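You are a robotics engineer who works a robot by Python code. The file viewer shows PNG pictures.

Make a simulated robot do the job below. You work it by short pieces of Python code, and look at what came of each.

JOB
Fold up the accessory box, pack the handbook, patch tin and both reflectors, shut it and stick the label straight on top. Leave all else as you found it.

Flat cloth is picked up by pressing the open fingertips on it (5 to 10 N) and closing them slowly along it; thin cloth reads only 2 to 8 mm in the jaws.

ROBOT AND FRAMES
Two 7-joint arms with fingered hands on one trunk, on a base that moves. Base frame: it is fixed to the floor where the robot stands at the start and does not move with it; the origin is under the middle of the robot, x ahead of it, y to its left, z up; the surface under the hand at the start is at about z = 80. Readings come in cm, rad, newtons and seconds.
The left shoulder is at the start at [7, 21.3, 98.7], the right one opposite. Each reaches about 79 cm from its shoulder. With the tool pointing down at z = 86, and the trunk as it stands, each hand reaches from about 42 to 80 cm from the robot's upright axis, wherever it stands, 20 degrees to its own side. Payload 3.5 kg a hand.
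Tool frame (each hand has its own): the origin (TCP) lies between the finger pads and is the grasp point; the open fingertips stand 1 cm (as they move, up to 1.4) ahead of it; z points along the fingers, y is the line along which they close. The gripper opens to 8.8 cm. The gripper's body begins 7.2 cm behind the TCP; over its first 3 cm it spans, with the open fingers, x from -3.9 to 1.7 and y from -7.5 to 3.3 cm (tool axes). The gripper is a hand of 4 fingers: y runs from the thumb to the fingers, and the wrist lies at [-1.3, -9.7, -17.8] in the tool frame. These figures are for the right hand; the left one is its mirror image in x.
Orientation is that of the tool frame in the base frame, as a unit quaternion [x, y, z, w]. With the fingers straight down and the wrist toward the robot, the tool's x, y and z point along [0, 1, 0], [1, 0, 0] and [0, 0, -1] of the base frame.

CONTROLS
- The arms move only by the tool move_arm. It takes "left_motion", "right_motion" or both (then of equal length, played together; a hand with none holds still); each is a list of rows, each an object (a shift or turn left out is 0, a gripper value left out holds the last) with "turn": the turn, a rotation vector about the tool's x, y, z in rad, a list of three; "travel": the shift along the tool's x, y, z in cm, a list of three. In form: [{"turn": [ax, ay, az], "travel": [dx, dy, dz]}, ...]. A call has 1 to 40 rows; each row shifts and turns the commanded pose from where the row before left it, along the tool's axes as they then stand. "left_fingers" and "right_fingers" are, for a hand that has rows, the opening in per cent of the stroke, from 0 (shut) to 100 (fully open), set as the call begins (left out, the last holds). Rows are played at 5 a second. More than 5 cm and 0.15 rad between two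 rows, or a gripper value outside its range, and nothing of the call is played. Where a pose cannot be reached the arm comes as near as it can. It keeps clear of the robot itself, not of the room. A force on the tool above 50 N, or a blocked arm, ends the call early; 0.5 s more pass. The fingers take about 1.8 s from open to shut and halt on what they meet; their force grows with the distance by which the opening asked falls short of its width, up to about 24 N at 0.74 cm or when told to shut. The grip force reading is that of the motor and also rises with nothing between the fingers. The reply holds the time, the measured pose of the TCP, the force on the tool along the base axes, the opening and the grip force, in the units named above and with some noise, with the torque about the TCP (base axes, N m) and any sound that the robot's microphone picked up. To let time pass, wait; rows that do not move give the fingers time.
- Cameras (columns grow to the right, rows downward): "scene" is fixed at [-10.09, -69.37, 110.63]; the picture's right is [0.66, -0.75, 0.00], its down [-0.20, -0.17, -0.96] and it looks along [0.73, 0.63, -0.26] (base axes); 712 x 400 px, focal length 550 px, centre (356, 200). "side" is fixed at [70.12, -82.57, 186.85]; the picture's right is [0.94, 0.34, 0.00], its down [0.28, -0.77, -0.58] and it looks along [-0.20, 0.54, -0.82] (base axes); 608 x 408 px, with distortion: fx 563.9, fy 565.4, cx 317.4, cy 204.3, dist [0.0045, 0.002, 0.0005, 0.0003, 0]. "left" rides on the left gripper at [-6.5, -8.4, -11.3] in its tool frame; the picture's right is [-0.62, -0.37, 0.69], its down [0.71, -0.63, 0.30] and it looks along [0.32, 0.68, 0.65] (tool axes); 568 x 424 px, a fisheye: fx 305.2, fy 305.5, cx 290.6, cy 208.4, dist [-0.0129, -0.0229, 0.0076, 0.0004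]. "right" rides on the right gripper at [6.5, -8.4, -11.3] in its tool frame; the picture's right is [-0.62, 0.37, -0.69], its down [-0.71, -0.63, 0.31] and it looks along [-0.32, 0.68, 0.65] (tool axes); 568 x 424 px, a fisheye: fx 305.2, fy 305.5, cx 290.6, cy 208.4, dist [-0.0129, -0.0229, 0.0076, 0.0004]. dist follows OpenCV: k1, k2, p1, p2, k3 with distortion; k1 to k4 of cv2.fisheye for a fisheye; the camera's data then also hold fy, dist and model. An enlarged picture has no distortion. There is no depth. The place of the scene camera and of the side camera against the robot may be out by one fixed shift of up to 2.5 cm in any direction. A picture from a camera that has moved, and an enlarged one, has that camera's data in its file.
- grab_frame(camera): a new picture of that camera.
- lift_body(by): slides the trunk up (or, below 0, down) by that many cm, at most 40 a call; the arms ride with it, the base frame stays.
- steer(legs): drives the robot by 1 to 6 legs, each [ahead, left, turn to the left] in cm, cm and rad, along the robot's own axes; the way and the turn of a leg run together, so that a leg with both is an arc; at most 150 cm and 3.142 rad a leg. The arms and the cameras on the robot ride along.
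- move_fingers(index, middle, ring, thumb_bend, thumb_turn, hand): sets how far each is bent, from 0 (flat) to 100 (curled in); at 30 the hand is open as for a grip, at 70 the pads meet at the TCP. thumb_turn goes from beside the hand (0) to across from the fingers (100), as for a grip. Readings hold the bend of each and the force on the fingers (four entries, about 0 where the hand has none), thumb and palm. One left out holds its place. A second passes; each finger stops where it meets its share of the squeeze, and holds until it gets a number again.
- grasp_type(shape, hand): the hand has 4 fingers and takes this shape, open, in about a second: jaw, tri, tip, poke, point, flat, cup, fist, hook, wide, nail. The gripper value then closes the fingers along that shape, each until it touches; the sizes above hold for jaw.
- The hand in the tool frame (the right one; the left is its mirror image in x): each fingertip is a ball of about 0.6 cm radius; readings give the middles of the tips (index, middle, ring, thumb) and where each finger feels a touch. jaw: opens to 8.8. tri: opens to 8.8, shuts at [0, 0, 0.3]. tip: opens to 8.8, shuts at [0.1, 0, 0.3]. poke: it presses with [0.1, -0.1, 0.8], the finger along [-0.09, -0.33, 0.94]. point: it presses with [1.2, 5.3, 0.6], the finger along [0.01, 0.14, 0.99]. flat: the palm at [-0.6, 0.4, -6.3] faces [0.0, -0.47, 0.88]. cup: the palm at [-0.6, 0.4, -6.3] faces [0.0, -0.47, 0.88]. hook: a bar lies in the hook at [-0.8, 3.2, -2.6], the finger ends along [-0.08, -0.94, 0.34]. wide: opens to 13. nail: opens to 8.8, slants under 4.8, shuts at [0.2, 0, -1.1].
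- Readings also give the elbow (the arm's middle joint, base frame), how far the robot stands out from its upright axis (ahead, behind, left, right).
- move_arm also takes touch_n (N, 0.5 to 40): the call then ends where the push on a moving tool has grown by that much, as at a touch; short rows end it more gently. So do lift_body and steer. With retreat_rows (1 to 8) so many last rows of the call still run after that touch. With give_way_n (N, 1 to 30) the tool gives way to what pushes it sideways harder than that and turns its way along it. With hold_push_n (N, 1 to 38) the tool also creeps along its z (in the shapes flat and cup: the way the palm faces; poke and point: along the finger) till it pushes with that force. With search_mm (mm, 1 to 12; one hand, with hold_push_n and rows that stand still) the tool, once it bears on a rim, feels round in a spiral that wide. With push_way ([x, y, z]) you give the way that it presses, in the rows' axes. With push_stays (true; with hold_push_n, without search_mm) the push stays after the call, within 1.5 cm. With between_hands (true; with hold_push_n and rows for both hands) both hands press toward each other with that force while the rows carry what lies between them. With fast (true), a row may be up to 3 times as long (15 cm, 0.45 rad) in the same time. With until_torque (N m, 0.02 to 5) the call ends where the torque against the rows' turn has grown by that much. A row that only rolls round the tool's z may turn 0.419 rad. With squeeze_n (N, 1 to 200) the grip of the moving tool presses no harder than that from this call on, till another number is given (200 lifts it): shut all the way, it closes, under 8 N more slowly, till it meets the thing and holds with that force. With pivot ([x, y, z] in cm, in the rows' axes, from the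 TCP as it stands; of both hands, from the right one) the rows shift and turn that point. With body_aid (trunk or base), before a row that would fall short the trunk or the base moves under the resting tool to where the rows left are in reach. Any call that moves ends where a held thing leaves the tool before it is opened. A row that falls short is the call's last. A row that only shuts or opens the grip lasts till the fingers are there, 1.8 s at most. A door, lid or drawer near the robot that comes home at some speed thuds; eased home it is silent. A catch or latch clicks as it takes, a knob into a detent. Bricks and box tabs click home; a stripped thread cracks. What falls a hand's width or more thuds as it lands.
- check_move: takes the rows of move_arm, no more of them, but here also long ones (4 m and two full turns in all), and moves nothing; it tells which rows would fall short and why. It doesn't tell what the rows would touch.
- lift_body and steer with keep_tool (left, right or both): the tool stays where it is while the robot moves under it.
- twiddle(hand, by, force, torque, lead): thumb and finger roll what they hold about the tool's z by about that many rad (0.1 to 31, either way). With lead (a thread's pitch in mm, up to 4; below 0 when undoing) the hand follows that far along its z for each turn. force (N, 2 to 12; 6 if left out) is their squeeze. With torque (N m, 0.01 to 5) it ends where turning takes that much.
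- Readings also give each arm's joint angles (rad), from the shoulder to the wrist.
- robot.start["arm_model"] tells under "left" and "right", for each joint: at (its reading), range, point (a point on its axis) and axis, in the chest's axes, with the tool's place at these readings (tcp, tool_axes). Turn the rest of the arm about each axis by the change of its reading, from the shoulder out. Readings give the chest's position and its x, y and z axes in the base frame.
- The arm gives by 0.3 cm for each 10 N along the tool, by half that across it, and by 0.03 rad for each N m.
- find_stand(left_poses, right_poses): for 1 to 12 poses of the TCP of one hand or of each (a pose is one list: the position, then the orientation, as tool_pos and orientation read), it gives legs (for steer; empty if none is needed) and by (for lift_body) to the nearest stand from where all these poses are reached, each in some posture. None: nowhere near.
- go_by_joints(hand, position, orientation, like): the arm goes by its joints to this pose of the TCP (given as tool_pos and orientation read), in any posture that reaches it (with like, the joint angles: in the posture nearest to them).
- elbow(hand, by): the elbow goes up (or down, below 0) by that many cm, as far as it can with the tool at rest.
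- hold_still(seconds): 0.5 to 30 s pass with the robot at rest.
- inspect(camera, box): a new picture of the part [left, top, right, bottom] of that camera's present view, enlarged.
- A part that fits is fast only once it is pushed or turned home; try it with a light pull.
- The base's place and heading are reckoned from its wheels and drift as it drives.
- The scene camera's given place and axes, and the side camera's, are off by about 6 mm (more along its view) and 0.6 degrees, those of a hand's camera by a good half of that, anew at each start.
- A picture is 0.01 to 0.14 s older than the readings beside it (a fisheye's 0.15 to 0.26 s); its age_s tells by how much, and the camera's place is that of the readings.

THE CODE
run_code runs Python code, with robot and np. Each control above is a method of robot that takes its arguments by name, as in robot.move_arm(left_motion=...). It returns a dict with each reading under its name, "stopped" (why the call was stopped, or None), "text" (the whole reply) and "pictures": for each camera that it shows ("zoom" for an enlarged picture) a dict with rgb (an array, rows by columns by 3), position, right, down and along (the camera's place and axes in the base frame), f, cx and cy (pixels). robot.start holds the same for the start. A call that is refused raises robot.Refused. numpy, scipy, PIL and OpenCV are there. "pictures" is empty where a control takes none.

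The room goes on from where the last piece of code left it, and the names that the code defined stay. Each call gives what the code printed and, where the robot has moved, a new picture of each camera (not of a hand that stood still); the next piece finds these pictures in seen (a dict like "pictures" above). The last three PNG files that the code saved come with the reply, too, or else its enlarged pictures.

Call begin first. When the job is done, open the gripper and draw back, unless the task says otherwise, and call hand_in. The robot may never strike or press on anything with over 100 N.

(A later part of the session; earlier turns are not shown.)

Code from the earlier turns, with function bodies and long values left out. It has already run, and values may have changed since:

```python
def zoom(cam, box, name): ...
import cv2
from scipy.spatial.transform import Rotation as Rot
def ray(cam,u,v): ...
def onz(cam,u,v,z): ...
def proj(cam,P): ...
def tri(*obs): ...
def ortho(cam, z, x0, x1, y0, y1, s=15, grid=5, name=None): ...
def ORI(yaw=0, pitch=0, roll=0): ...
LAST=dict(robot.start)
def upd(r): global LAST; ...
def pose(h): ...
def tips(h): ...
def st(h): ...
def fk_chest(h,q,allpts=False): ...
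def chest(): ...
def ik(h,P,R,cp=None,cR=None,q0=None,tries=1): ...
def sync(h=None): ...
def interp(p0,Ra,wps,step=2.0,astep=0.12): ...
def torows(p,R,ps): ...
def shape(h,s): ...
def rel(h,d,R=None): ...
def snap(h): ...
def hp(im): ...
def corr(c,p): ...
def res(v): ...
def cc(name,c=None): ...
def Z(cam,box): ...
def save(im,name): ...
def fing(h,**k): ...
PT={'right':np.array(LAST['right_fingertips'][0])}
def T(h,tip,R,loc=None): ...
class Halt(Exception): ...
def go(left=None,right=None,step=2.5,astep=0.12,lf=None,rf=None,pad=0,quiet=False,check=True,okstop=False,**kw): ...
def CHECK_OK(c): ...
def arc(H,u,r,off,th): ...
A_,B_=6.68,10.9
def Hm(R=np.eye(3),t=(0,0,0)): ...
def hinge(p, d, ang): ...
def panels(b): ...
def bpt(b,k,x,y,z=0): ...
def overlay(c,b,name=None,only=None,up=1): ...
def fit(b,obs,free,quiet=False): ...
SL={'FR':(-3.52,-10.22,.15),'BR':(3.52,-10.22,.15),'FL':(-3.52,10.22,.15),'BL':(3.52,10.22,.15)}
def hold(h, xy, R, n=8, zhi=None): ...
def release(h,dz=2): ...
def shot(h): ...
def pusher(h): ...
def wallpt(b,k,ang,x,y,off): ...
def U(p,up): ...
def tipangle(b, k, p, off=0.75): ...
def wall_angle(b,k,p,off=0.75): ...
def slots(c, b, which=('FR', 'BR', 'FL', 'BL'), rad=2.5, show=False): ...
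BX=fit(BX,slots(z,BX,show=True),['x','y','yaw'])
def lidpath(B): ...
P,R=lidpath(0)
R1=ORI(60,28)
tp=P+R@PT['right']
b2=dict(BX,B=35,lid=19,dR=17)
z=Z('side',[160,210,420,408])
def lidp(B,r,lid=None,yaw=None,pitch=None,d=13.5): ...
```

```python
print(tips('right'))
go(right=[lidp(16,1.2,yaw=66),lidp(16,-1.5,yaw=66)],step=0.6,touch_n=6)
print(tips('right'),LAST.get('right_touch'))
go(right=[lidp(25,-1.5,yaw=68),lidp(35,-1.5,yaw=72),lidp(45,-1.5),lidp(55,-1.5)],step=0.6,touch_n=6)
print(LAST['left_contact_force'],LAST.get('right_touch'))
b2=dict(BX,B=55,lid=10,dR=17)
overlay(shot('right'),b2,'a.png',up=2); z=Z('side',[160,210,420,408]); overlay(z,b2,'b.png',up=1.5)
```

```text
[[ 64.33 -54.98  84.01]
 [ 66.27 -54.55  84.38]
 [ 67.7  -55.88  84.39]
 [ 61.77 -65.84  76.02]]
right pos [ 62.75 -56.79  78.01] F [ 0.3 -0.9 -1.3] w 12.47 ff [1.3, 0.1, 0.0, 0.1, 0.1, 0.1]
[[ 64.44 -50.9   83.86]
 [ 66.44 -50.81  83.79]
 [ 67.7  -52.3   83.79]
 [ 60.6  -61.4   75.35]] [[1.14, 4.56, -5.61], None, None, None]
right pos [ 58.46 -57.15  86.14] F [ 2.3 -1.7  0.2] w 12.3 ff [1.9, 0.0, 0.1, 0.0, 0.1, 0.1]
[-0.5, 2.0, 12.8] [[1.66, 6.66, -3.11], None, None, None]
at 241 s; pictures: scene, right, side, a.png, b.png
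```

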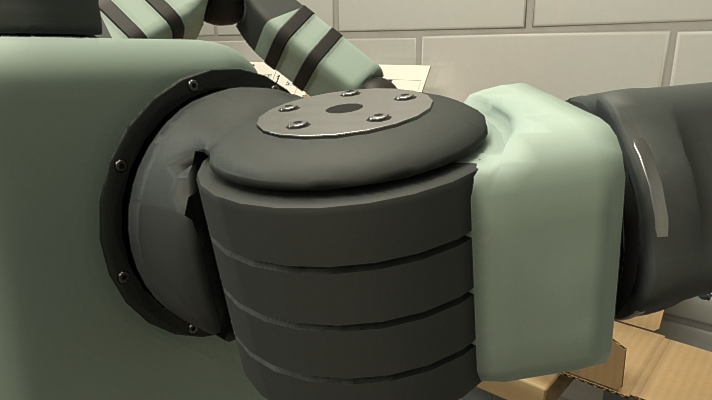

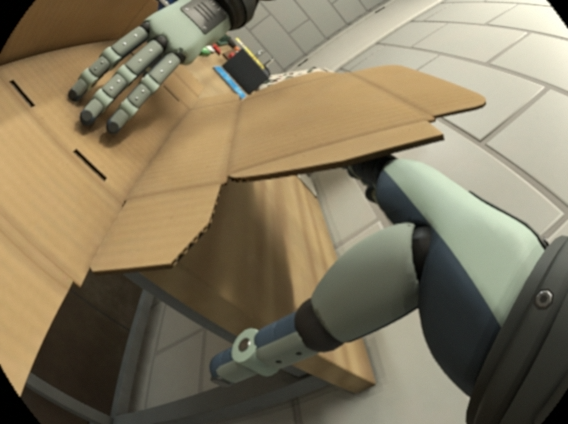

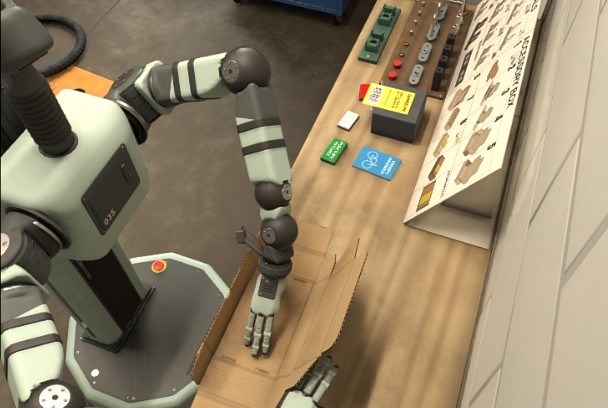

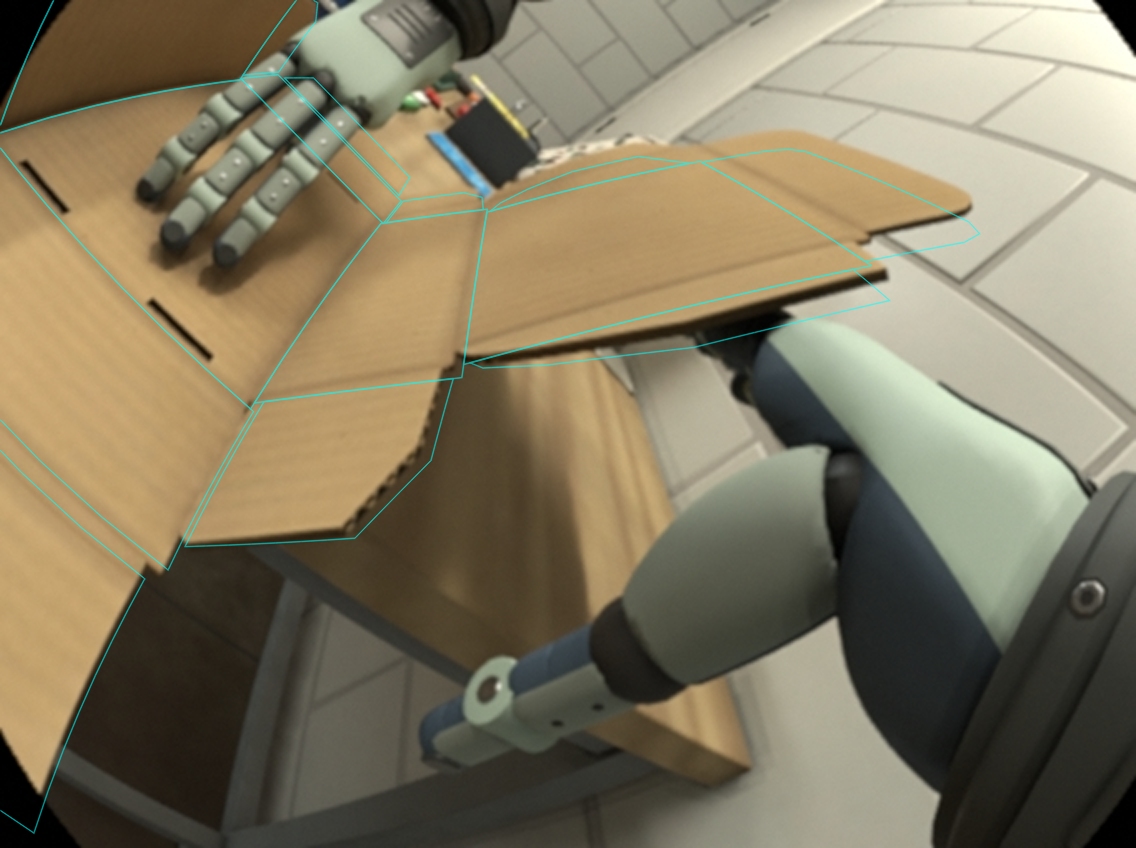

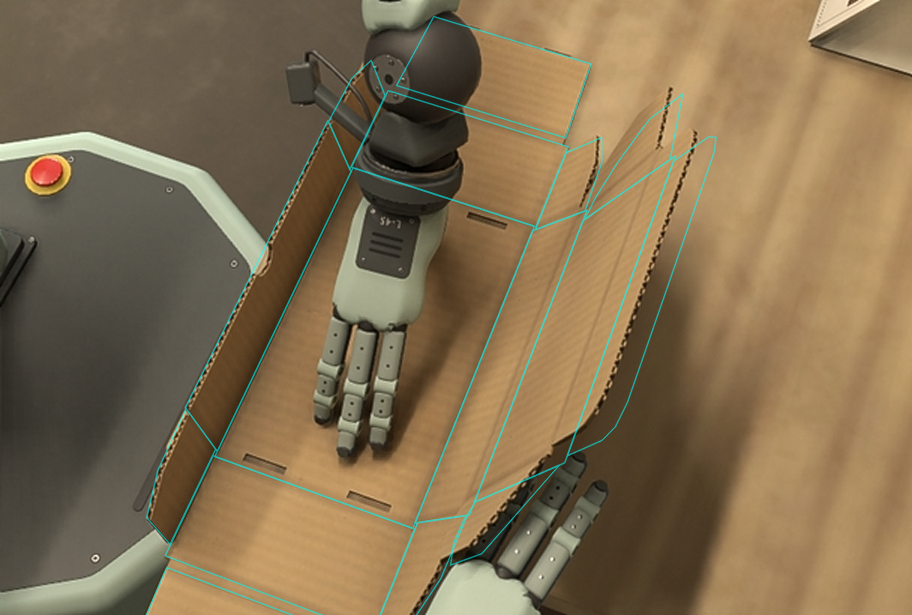

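```python
go(right=[lidp(B,-1.5) for B in (62,70,76)],step=0.6,touch_n=6)
print(LAST['left_contact_force'],LAST.get('right_touch'))
go(right=[lidp(B,-1.5) for B in (65,55,45,40)],step=0.8)
release('left',2.5)
go(left=[rel('left',(0,0,1))],quiet=True)
fing('left',index=10,middle=0,ring=0,thumb_bend=30,thumb_turn=100); upd(robot.hold_still(seconds=1.0)); print(LAST['left_fingertips'])
def level(h,yaw,i=0,j=3):
    L=np.array(LAST[h+'_fingertips']); d=L[i]-L[j]
    return ORI(yaw,np.degrees(np.arctan2(d[2],d[1])))
Rh=level('left',-90); sync('left')
L=np.array(LAST['left_fingertips'])@Rh.T; print(L)
go(left=[((43.2,-24,83.5),Rh)],step=2,quiet=True)
hold('left',(43.2,-31.0-L[0,1]),Rh,n=17); print(tips('left'))
z=Z('side',[160,210,420,408]); overlay(z,dict(BX,B=42),'b.png',up=1.5)
```

```text
right pos [ 54.62 -57.54  88.32] F [2.1 0.7 0.1] w 12.26 ff [1.5, 0.0, 0.0, 0.0, 0.0, 0.0]
[-1.1, 0.7, 12.4] [[1.73, 6.76, -2.75], None, None, None]
right pos [ 60.69 -57.24  83.56] F [-0.7 -0.7 -0.5] w 12.29 ff [0.3, 0.0, 0.0, 0.0, 0.1, 0.0]
  TXT ['stopped in row 4 (left hand): the held thing left the tool; the commanded pose is now the measured one']
[[-0.81, 7.26, -1.06], [0.88, 9.06, -1.81], [2.8, 8.25, -1.97], [0.07, -5.0, 0.14]]
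[[-0.81 -7.33  0.35]
 [ 0.88 -9.19  0.92]
 [ 2.8  -8.4   1.16]
 [ 0.07  4.99  0.35]]
  TXT ['stopped in row 10 (left hand): TOUCH']
left pos [ 43.63 -23.74  79.99] F [ 5.3 -1.4 14.1] w 12.01 ff [0.2, 0.0, 0.0, 0.0, 14.2, 0.0]
[[ 42.45 -31.73  80.8 ]
 [ 44.46 -33.29  81.18]
 [ 46.37 -32.19  80.95]
 [ 42.83 -18.37  80.71]]
at 258 s; pictures: scene, right, left, side, b.png
```

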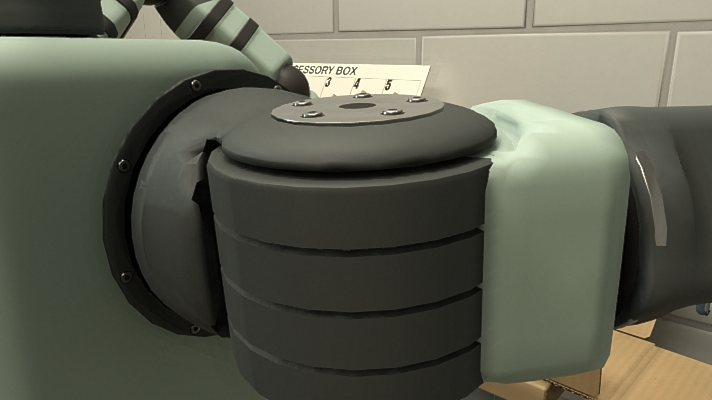

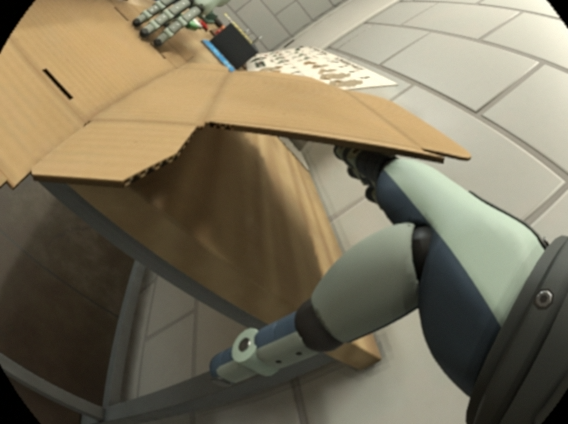

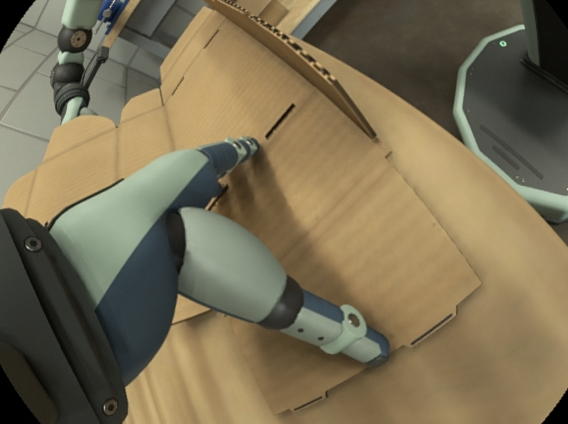

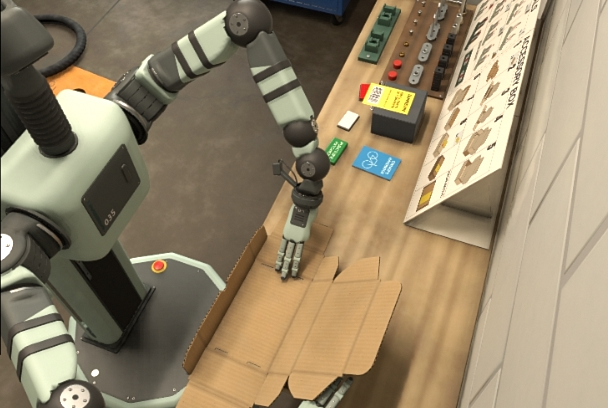

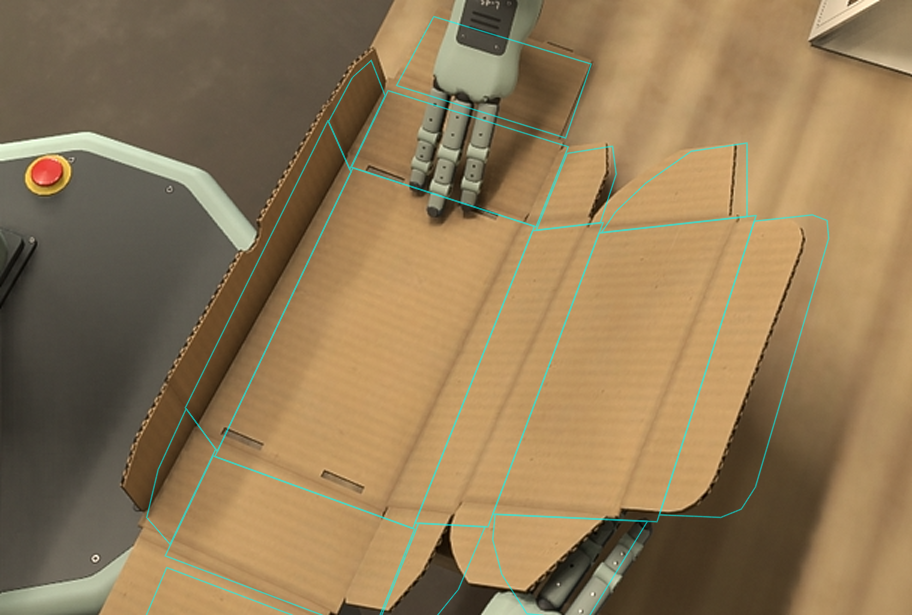

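```python
release('left',1.2)
z=Z('side',[160,210,420,408])
BX.update(x=43.6,y=-42.1,yaw=-3)
BX=fit(BX,slots(z,BX,('FR','BR','FL'),show=True),['x','y','yaw'])
print(LAST['left_fingertips'])
Rh=level('left',-90+BX['yaw'])@Rot.from_euler('x',0,degrees=True).as_matrix()
Rh=ORI(-90+BX['yaw'],-7.5)
L=np.array(LAST['left_fingertips'])@Rh.T; print(L)
p=bpt(BX,'SL',-1.8,11.6)
hold('left',(p[0]-L[0,0],p[1]-L[0,1]),Rh,n=16); print(tips('left'))
z=Z('side',[160,210,420,408]); overlay(z,dict(BX,B=38,lid=-2),'b.png',up=1.5)
```

```text
!! off left 0.83 0.013 [-0.41  0.41 -0.6 ]
FR 0.62 [-0.7  -0.85 -0.  ]
BR 0.64 [-0.65 -0.55 -0.  ]
FL 0.64 [-1.4  -0.75 -0.  ]
Traceback (most recent call last):
  File "code43", line 5, in <module>
    BX=fit(BX,slots(z,BX,('FR','BR','FL'),show=True),['x','y','yaw'])
  File "code24", line 6, in fit
    s=least_squares(f,[b.get(k,0.) for k in free]); bb=dict(b); bb.update({k:round(float(x),2) for k,x in zip(free,s.x)})
  File "code24", line 5, in f
    return np.concatenate([proj(c,(P[k][0]@np.array([p[0],p[1],p[2] if len(p)>2 else 0,1.]))[:3])[0]-np.array(uv) for c,k,p,uv in obs])
           ~~~~~~~~~~~~~~^^^^^^^^^^^^^^^^^^^^^^^^^^^^^^^^^^^^^^^^^^^^^^^^^^^^^^^^^^^^^^^^^^^^^^^^^^^^^^^^^^^^^^^^^^^^^^^^^^^^^^^^^^^^^^
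ValueError: need at least one array to concatenate
at 259 s; pictures: scene, left, side, 295_zoom.png
```

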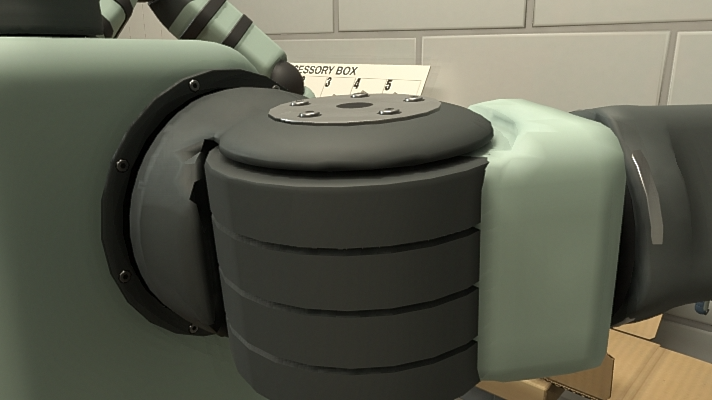

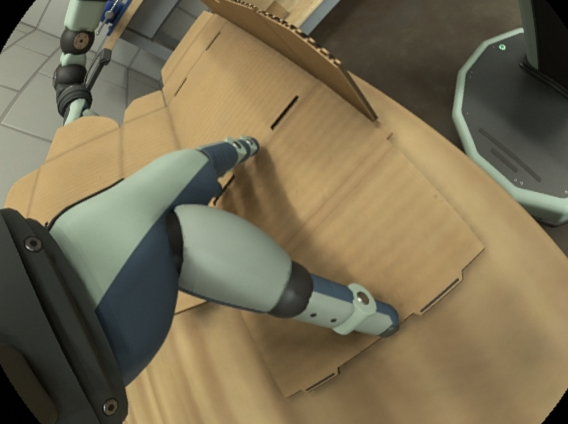

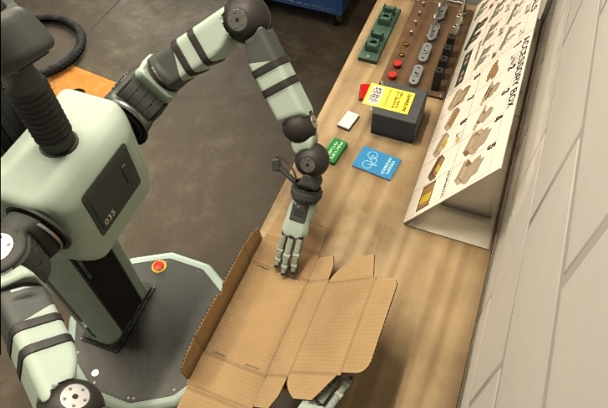

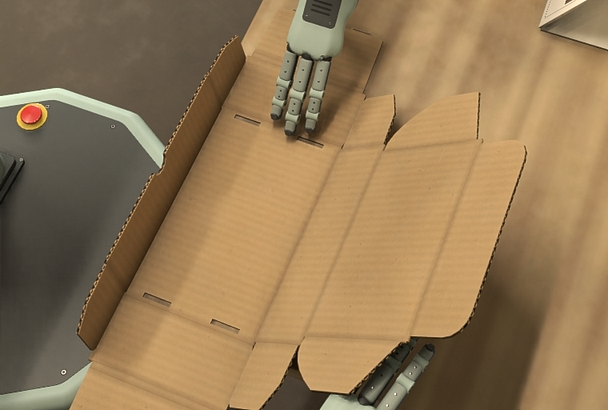

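```python
import inspect as _i
def slots(c,b,which=('FR','BR','FL','BL'),rad=2.5,show=False,thr=0.55):
    obs=[]; s=20
    for k in which:
        P=bpt(b,'base',*SL[k]); o=ortho(c,80.3,P[0]-rad-2.2,P[0]+rad+2.2,P[1]-rad-1.0,P[1]+rad+1.0,s=s,grid=0)
        g=np.log(cv2.cvtColor(o,cv2.COLOR_RGB2GRAY).astype(np.float32)+5)
        Tm=np.zeros((88,40),np.float32); Tm[44-27:44+27,20-4:20+4]=-1
        Tm=cv2.warpAffine(Tm,cv2.getRotationMatrix2D((19.5,43.5),b['yaw'],1),(40,88)); Tm=cv2.GaussianBlur(Tm,(0,0),2)
        res=cv2.matchTemplate(g,Tm,cv2.TM_CCOEFF_NORMED); _,mx,_,lc=cv2.minMaxLoc(res)
        Q=np.array([P[0]+rad+2.2-(lc[1]+44)/s,P[1]+rad+1.0-(lc[0]+20)/s,80.3])
        if show: print(k,round(mx,2),Q-P)
        if mx>thr: obs.append((c,'base',SL[k],proj(c,Q)[0]))
    return obs
BX=fit(BX,slots(z,BX,('FR','BR','FL'),show=True),['x','y','yaw'])
go(left=[rel('left',(0,0,0.8))],quiet=True,okstop=True)
print(LAST['left_fingertips'],LAST['right_finger forces'])
Rh=ORI(-90+BX['yaw'],-8.5)
L=np.array(LAST['left_fingertips'])@Rh.T; print(L)
p=bpt(BX,'SL',-1.2,11.3)
hold('left',(p[0]-L[0,0],p[1]-L[0,1]),Rh,n=15); print(tips('left'))
z=Z('side',[160,210,420,408]); overlay(z,dict(BX,B=38,lid=-2),'b.png',up=1.5)
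```

```text
FR 0.62 [-0.7  -0.85 -0.  ]
BR 0.64 [-0.65 -0.55 -0.  ]
FL 0.64 [-1.4  -0.75 -0.  ]
{'x': 42.56, 'y': -42.77, 'yaw': -0.97} res [ 0.4 -0.3 -0.2  0.1 -0.2  0.3]
[[-1.11, 7.88, -1.89], [0.85, 8.89, -1.69], [2.8, 8.25, -1.97], [-1.66, -3.83, 0.35]] [0.0, 0.1, 0.0, 0.2, 0.0, 0.2]
[[-1.25 -8.05  0.7 ]
 [ 0.7  -9.06  0.36]
 [ 2.66 -8.5   0.73]
 [-1.59  3.87  0.22]]
  TXT ['stopped in row 10 (left hand): TOUCH']
left pos [ 42.93 -23.61  80.16] F [ 1.7 -0.7 12.4] w 10.95 ff [0.0, 6.3, 0.0, 0.1, 6.6, 0.1]
[[ 41.64 -31.66  80.86]
 [ 43.66 -32.84  80.6 ]
 [ 45.54 -32.12  80.9 ]
 [ 40.88 -19.26  80.61]]
at 265 s; pictures: scene, right, left, side, b.png
```

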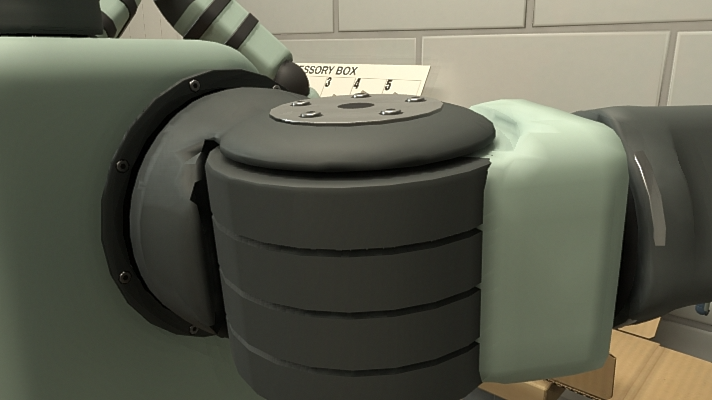

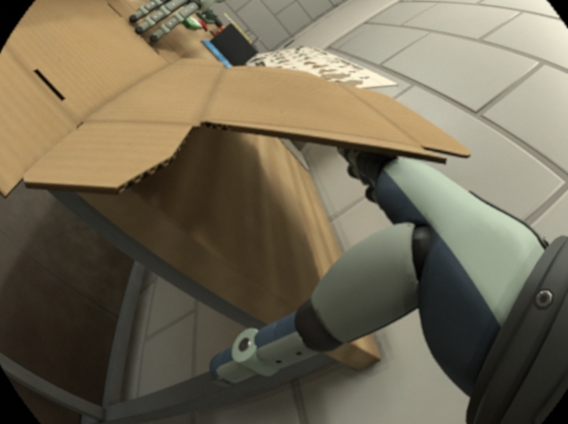

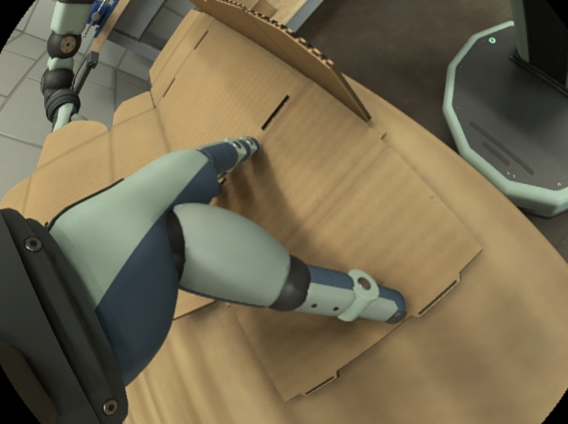

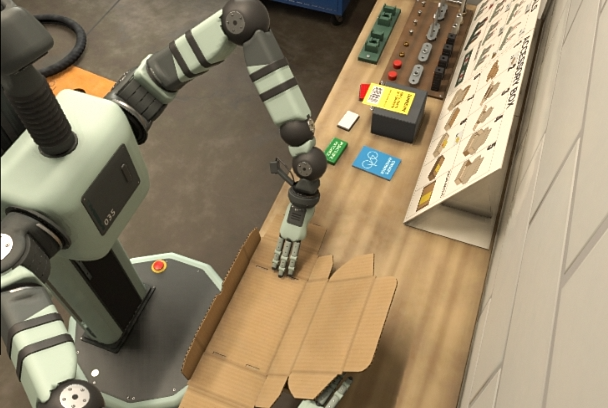

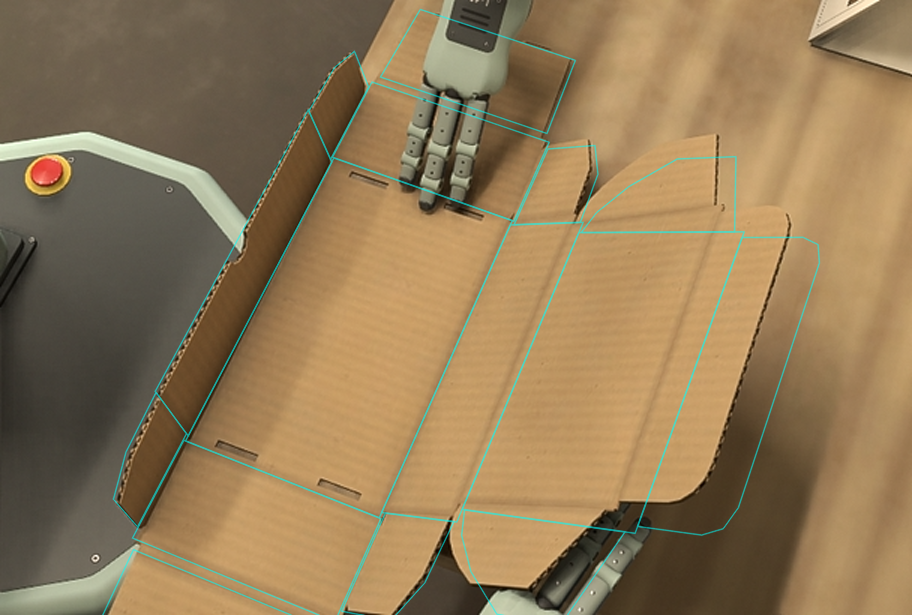

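```python
BX.update(x=42.7,B=43,lid=2)
def lp2(B,d=13.0): return lidp(B,-2.0,lid=np.interp(B,[43,80],[2,11]),yaw=np.interp(B,[40,80],[76,88]),d=d)
go(right=[lp2(B) for B in (44,55,65,75,85,93,100)],step=0.6,touch_n=6)
print(LAST['left_contact_force'],LAST.get('right_touch'))
z=Z('side',[160,210,420,408]); overlay(z,dict(BX,B=100,lid=11,dR=17),'b.png',up=1.5)
```

```text
right pos [ 47.25 -57.47  88.27] F [ 2.6 -1.  -0.2] w 12.3 ff [1.6, 0.0, 0.0, 0.1, 0.1, 0.0]
[1.6, -1.1, 13.1] [[1.69, 7.88, -1.78], None, None, None]
at 271 s; pictures: scene, right, side, b.png
```

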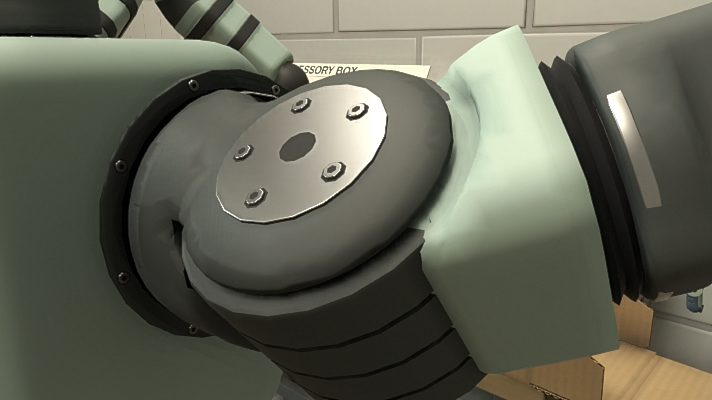

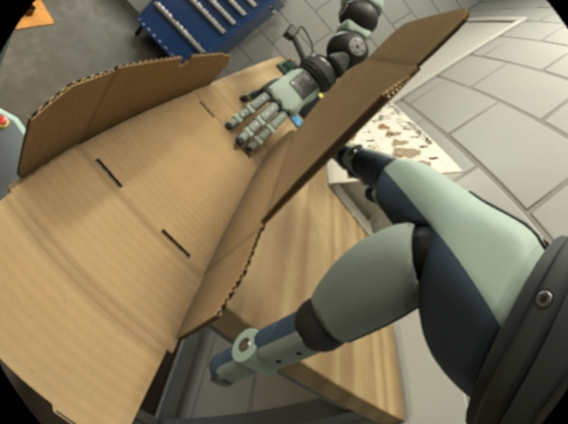

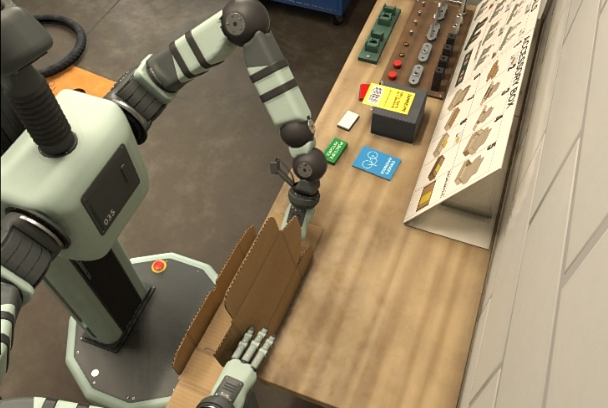

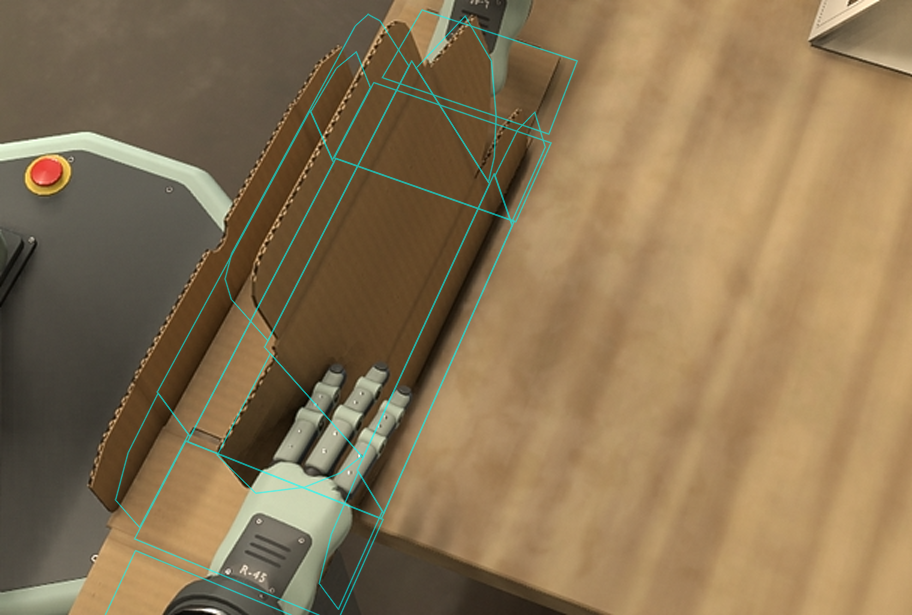

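```python
c=shot('right'); cl=shot('left')
BX.update(x=41.3)
ob=slots(c,BX,('FR','BR','FL'),show=True)
BX=fit(BX,ob,['x','y','yaw'])
b2=dict(BX,B=92,lid=11,dR=17)
overlay(c,b2,'a.png',up=2); overlay(cl,b2,'b.png',up=2)
print(tips('left'))
```

```text
FR 0.9 [-0.55  0.05 -0.  ]
BR 0.91 [-0.45  0.   -0.  ]
FL 0.75 [-0.2   0.35 -0.  ]
{'x': 40.95, 'y': -42.74, 'yaw': -1.83} res [ 0.7  0.3 -0.6 -0.3 -0.7  0.5]
[[ 41.43 -31.77  80.9 ]
 [ 43.74 -33.64  81.35]
 [ 45.53 -32.07  80.95]
 [ 40.02 -19.26  80.71]]
at 271 s; pictures: a.png, b.png
```

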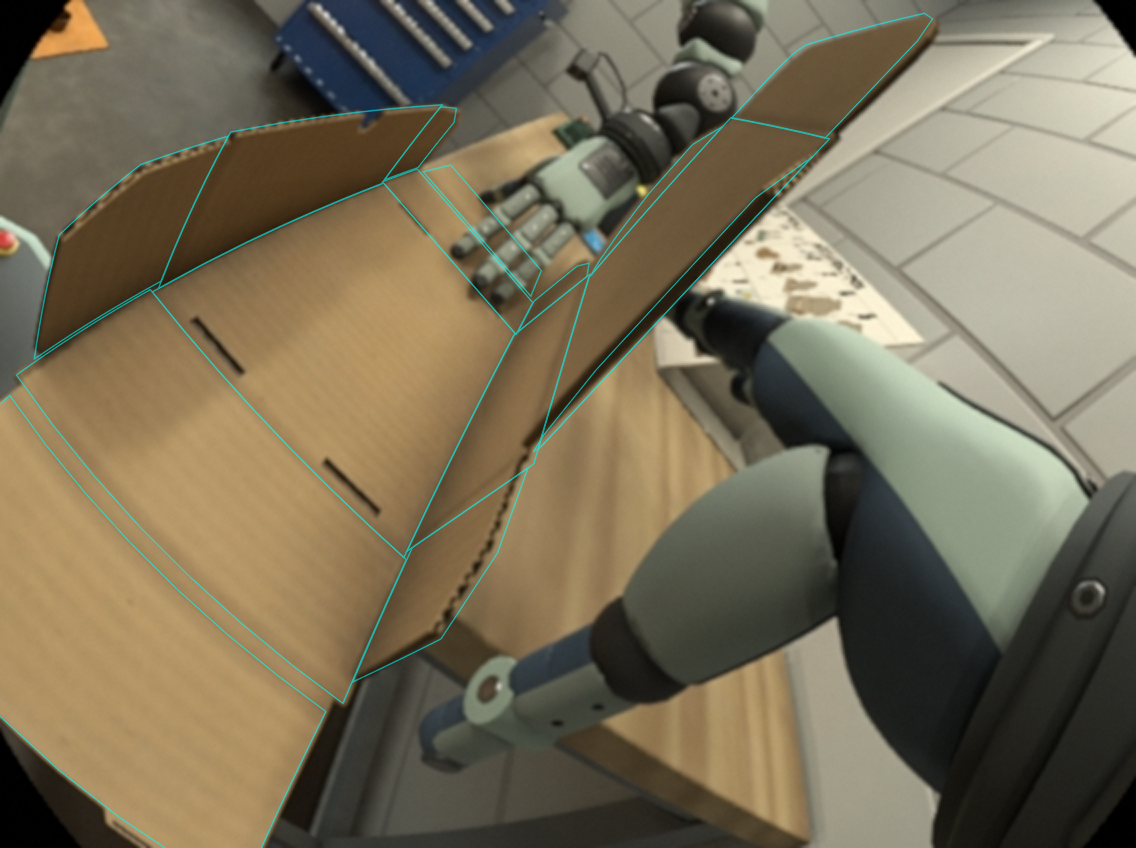

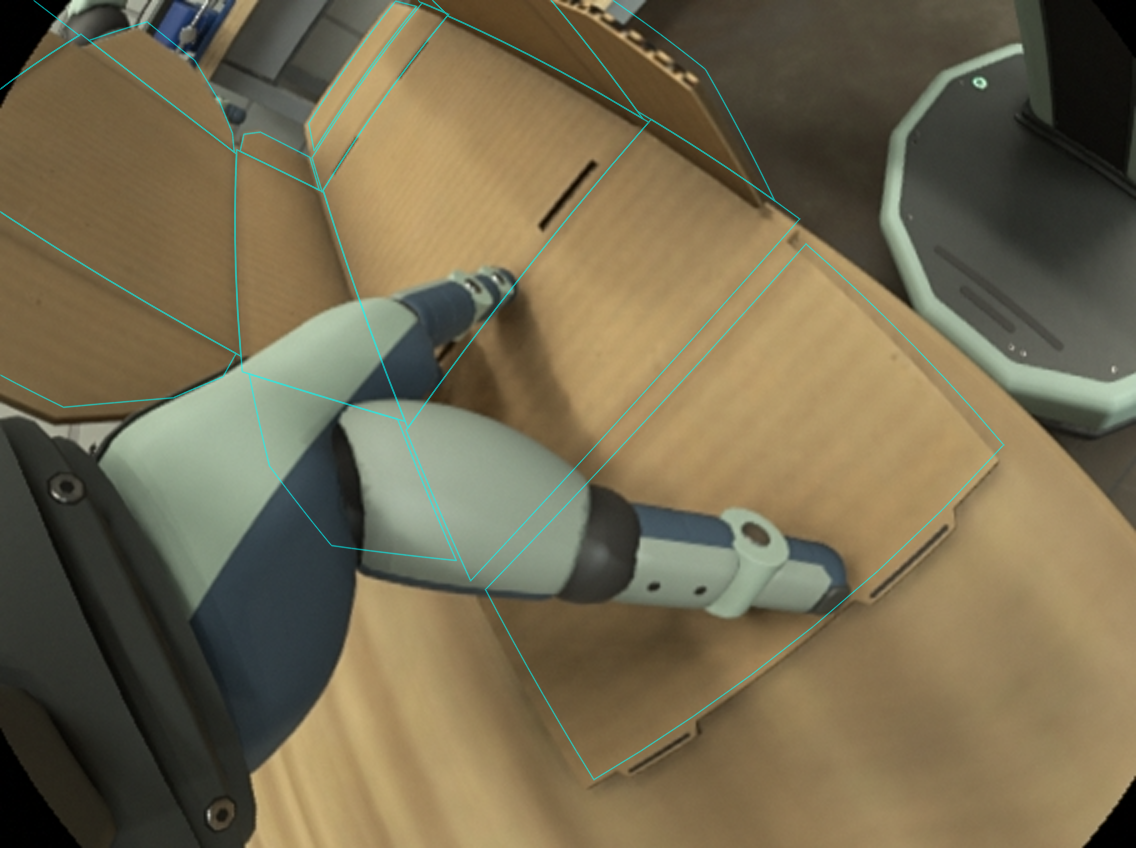

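```python
BX.update(x=41.1)
go(right=[lp2(B) for B in (85,70,58,48)],step=0.9)
go(right=[rel('right',(0.5,-6,-0.5)),rel('right',(-2,-11,4)),((42,-66,98),ORI(60,5))],step=1.5)
release('left',2)
go(left=[rel('left',(-3,2,10))],step=2,quiet=True,okstop=True)
shape('left','jaw'); sync()
z=Z('side',[150,210,410,408])
BX=fit(BX,slots(z,BX,show=True),['x','y','yaw'])
overlay(z,dict(BX,B=56,lid=2,dR=15),'b.png',up=1.5)
g=bpt(BX,'F',-A_-4.4,4.0); print(g)
for d in ([0,0,7],[0,0,0],[6,9,0]): print(ik('left',g+d,ORI(BX['yaw'],0))[:2])
```

```text
right pos [ 56.11 -57.13  84.23] F [ 0.6 -0.1  0.5] w 12.52 ff [0.0, 0.0, 0.0, 0.0, 0.1, 0.0]
right pos [ 41.9  -66.08  97.98] F [-0.3  0.4 -0.7] w 12.56 ff [0.1, 0.1, 0.0, 0.1, 0.0, 0.0]
  TXT ['stopped in row 3 (left hand): the held thing left the tool; the commanded pose is now the measured one']
FR 0.26 [ 0.3  -1.55 -0.  ]
BR 0.69 [ 0.05 -0.1  -0.  ]
FL 0.62 [-0.2 -0.1 -0. ]
BL 0.78 [-0.2  -0.05 -0.  ]
{'x': 41.02, 'y': -42.84, 'yaw': -1.19} res [ 0.  -0.4 -0.1  0.3  0.   0.1]
[ 33.74 -38.69  84.5 ]
(array([ 2.6 , -0.04,  1.3 ,  2.23,  1.11, -0.13,  0.65]), np.float64(0.0015562551707628107))
(array([ 2.44, -0.17,  1.21,  2.26,  1.11,  0.09,  0.78]), np.float64(0.0021535553689954324))
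(array([2.4 , 0.17, 0.97, 2.31, 1.  , 0.24, 0.43]), np.float64(0.0017006273553063942))
at 284 s; pictures: scene, right, left, side, b.png
```

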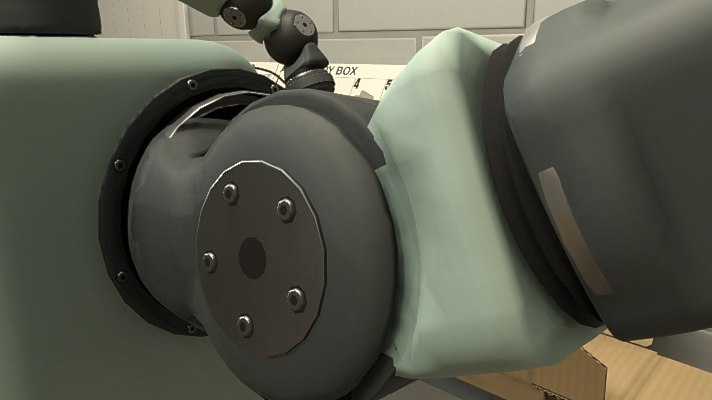

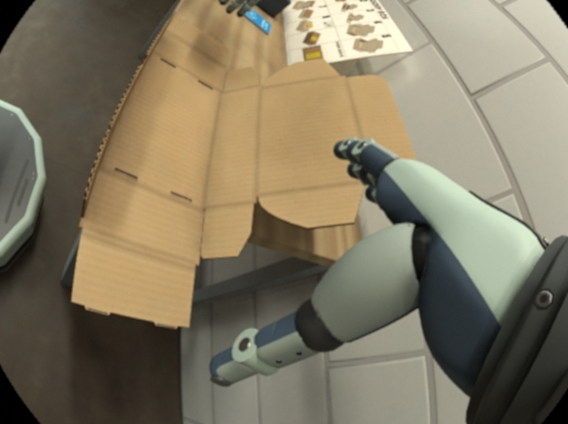

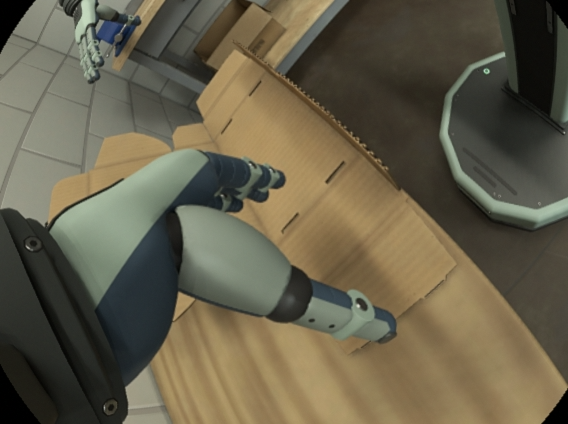

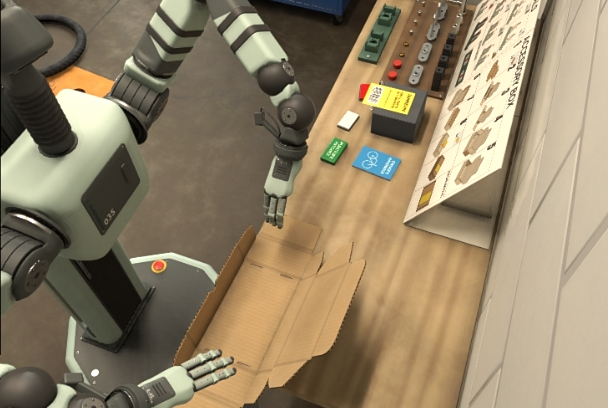

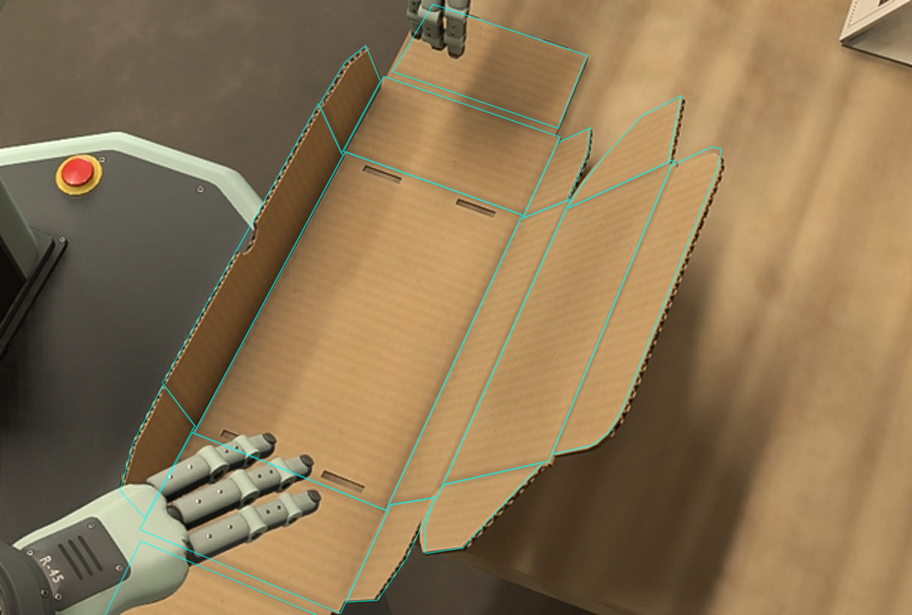

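```python
BX.update(B=56,lid=2,dR=15)
Rg=ORI(BX['yaw'],7)
go(left=[(g+[0,3,10],ORI(-20,5)),(g+[-0.8,0,6.5],Rg)],lf=35,step=2)
go(left=[(g,Rg)],step=1,touch_n=3)
go(left=[],lf=0,pad=6,squeeze_n=12)
go(left=[(g+[6.5,9.3,0.1],ORI(0,7))],step=0.6)
go(left=[rel('left',(0,0,-0.1))],quiet=True)
go(left=[],lf=35,pad=4,okstop=True,quiet=True)
go(left=[rel('left',(-1,0,8))],step=2,okstop=True,quiet=True)
go(left=[((42,-20,96),ORI(-70,0))],step=2.5,lf=50,quiet=True)
r=upd(robot.steer(legs=[[-2,7,0]])); r=upd(robot.lift_body(by=4)); sync(); print(r['robot x, y, heading'],r['chest position'])
BX.update(x=47.4,y=-33.5,yaw=0)
z=Z('side',[180,180,440,390])
BX=fit(BX,slots(z,BX,show=True),['x','y','yaw'])
overlay(z,BX,'a.png',up=1.5); overlay(shot('right'),BX,'b.png',up=2)
```

```text
left pos [ 33.13 -38.65  90.95] F [ 0.2 -0.6 -0.2] w 3.02 ff [0.0, 0.0, 0.1, 0.0, 0.1, 0.1]
left pos [ 33.86 -38.57  84.36] F [-0.6 -0.2 -0.3] w 3.02 ff [0.0, 0.0, 0.0, 0.1, 0.0, 0.1]
left pos [ 33.85 -38.57  84.36] F [ 0.9  0.9 -0.1] w 0.0 ff [7.2, 2.3, 2.7, 0.0, 12.2, 0.0]
left pos [ 40.13 -29.35  84.43] F [-0.5  0.1  0.2] w 0.0 ff [8.3, 1.4, 2.1, 0.0, 12.0, 0.0]
[-3.61, -28.73, 0.005] [-3.6, -29.02, 106.77]
FR 0.71 [ 0.1   0.35 -0.  ]
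BR 0.72 [ 0.1   0.55 -0.  ]
FL 0.8 [-0.4  0.4 -0. ]
BL 0.76 [-0.4  0.6 -0. ]
{'x': 47.25, 'y': -33.03, 'yaw': 1.41} res [ 0.2 -0.3  0.  -0.1 -0.1  0.1 -0.2  0.3]
at 307 s; pictures: scene, right, left, side, a.png, b.png
```

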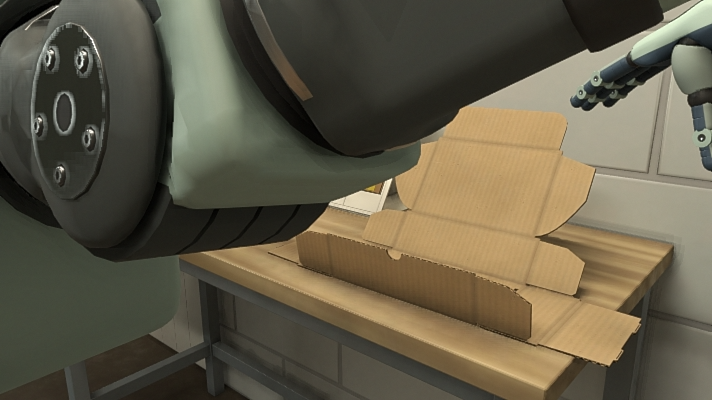

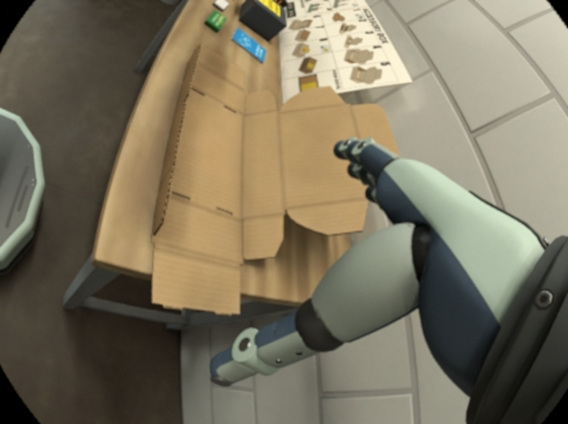

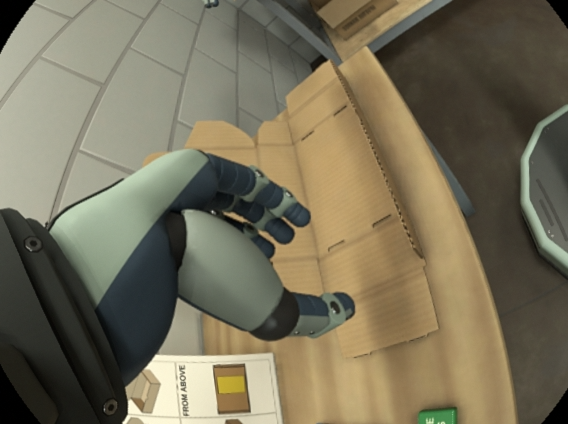

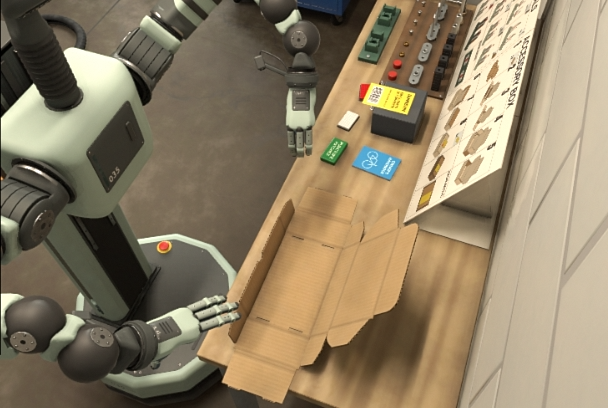

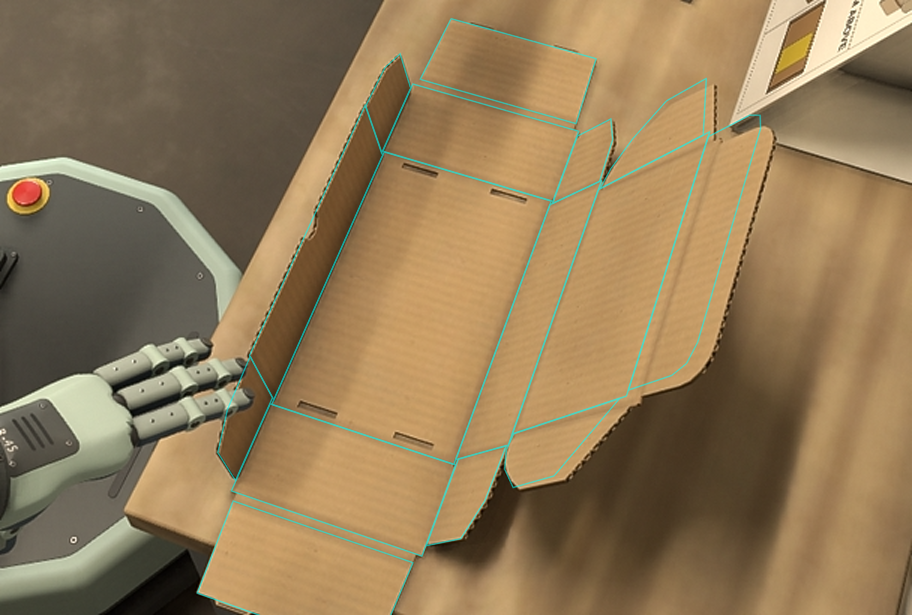

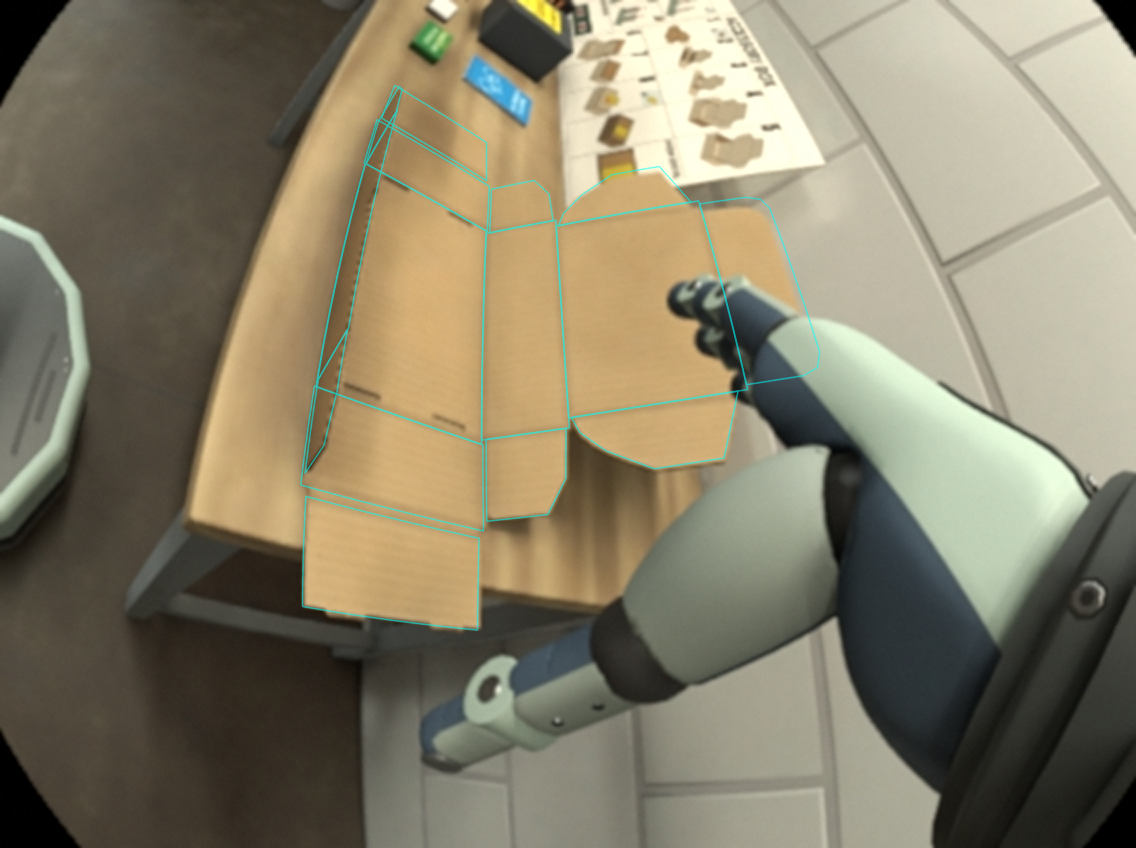

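```python
BX.update(B=55,lid=-1)
go(left=[],lf=45,pad=3,quiet=True); print(LAST['left_fingertips'])
Rh=ORI(-90+BX['yaw'],0); p=bpt(BX,'base',-1.5,20.7)
go(left=[((p[0],p[1],90),Rh)],step=2,quiet=True)
hold('left',p[:2],Rh,n=16); print(tips('left'))
fing('right',index=0,middle=0,ring=0,thumb_bend=20,thumb_turn=100); PT['right']=np.array(LAST['right_fingertips'][0])
def lp2(B,r=-2.5,d=13.0): return lidp(B,r,lid=np.interp(B,[55,92],[-1,11]),yaw=np.interp(B,[48,85],[70,88]),pitch=15,d=d)
P,R=lp2(46)
go(right=[(P+[-3,-12,3],R),(P+[-1,-9,0],R)],step=2)
go(right=[lp2(46)],step=0.8,touch_n=3)
print(tips('right'))
```

```text
[[-0.46, 2.47, 0.3], [0.92, 2.57, 0.37], [2.24, 2.64, -0.02], [-0.03, -2.64, 0.21]]
  TXT ['stopped in row 8 (left hand): TOUCH']
left pos [ 45.28 -12.5   81.27] F [-1.4  2.9 16.4] w 3.96 ff [5.3, 4.0, 0.0, 0.1, 7.5, 0.0]
[[ 44.89 -14.98  80.96]
 [ 46.24 -14.98  80.97]
 [ 47.59 -15.08  81.3 ]
 [ 45.2   -9.76  81.06]]
right pos [ 61.31 -56.12  84.7 ] F [ 0.4 -0.2  0. ] w 12.45 ff [0.0, 0.0, 0.0, 0.0, 0.1, 0.1]
right pos [ 62.44 -47.17  84.8 ] F [-0.2  0.   0.6] w 12.58 ff [0.0, 0.0, 0.1, 0.1, 0.0, 0.3]
[[ 64.02 -39.92  89.05]
 [ 66.09 -39.8   88.69]
 [ 67.46 -41.17  88.91]
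 [ 60.46 -52.39  83.48]]
at 325 s; pictures: scene, right, left, side
```

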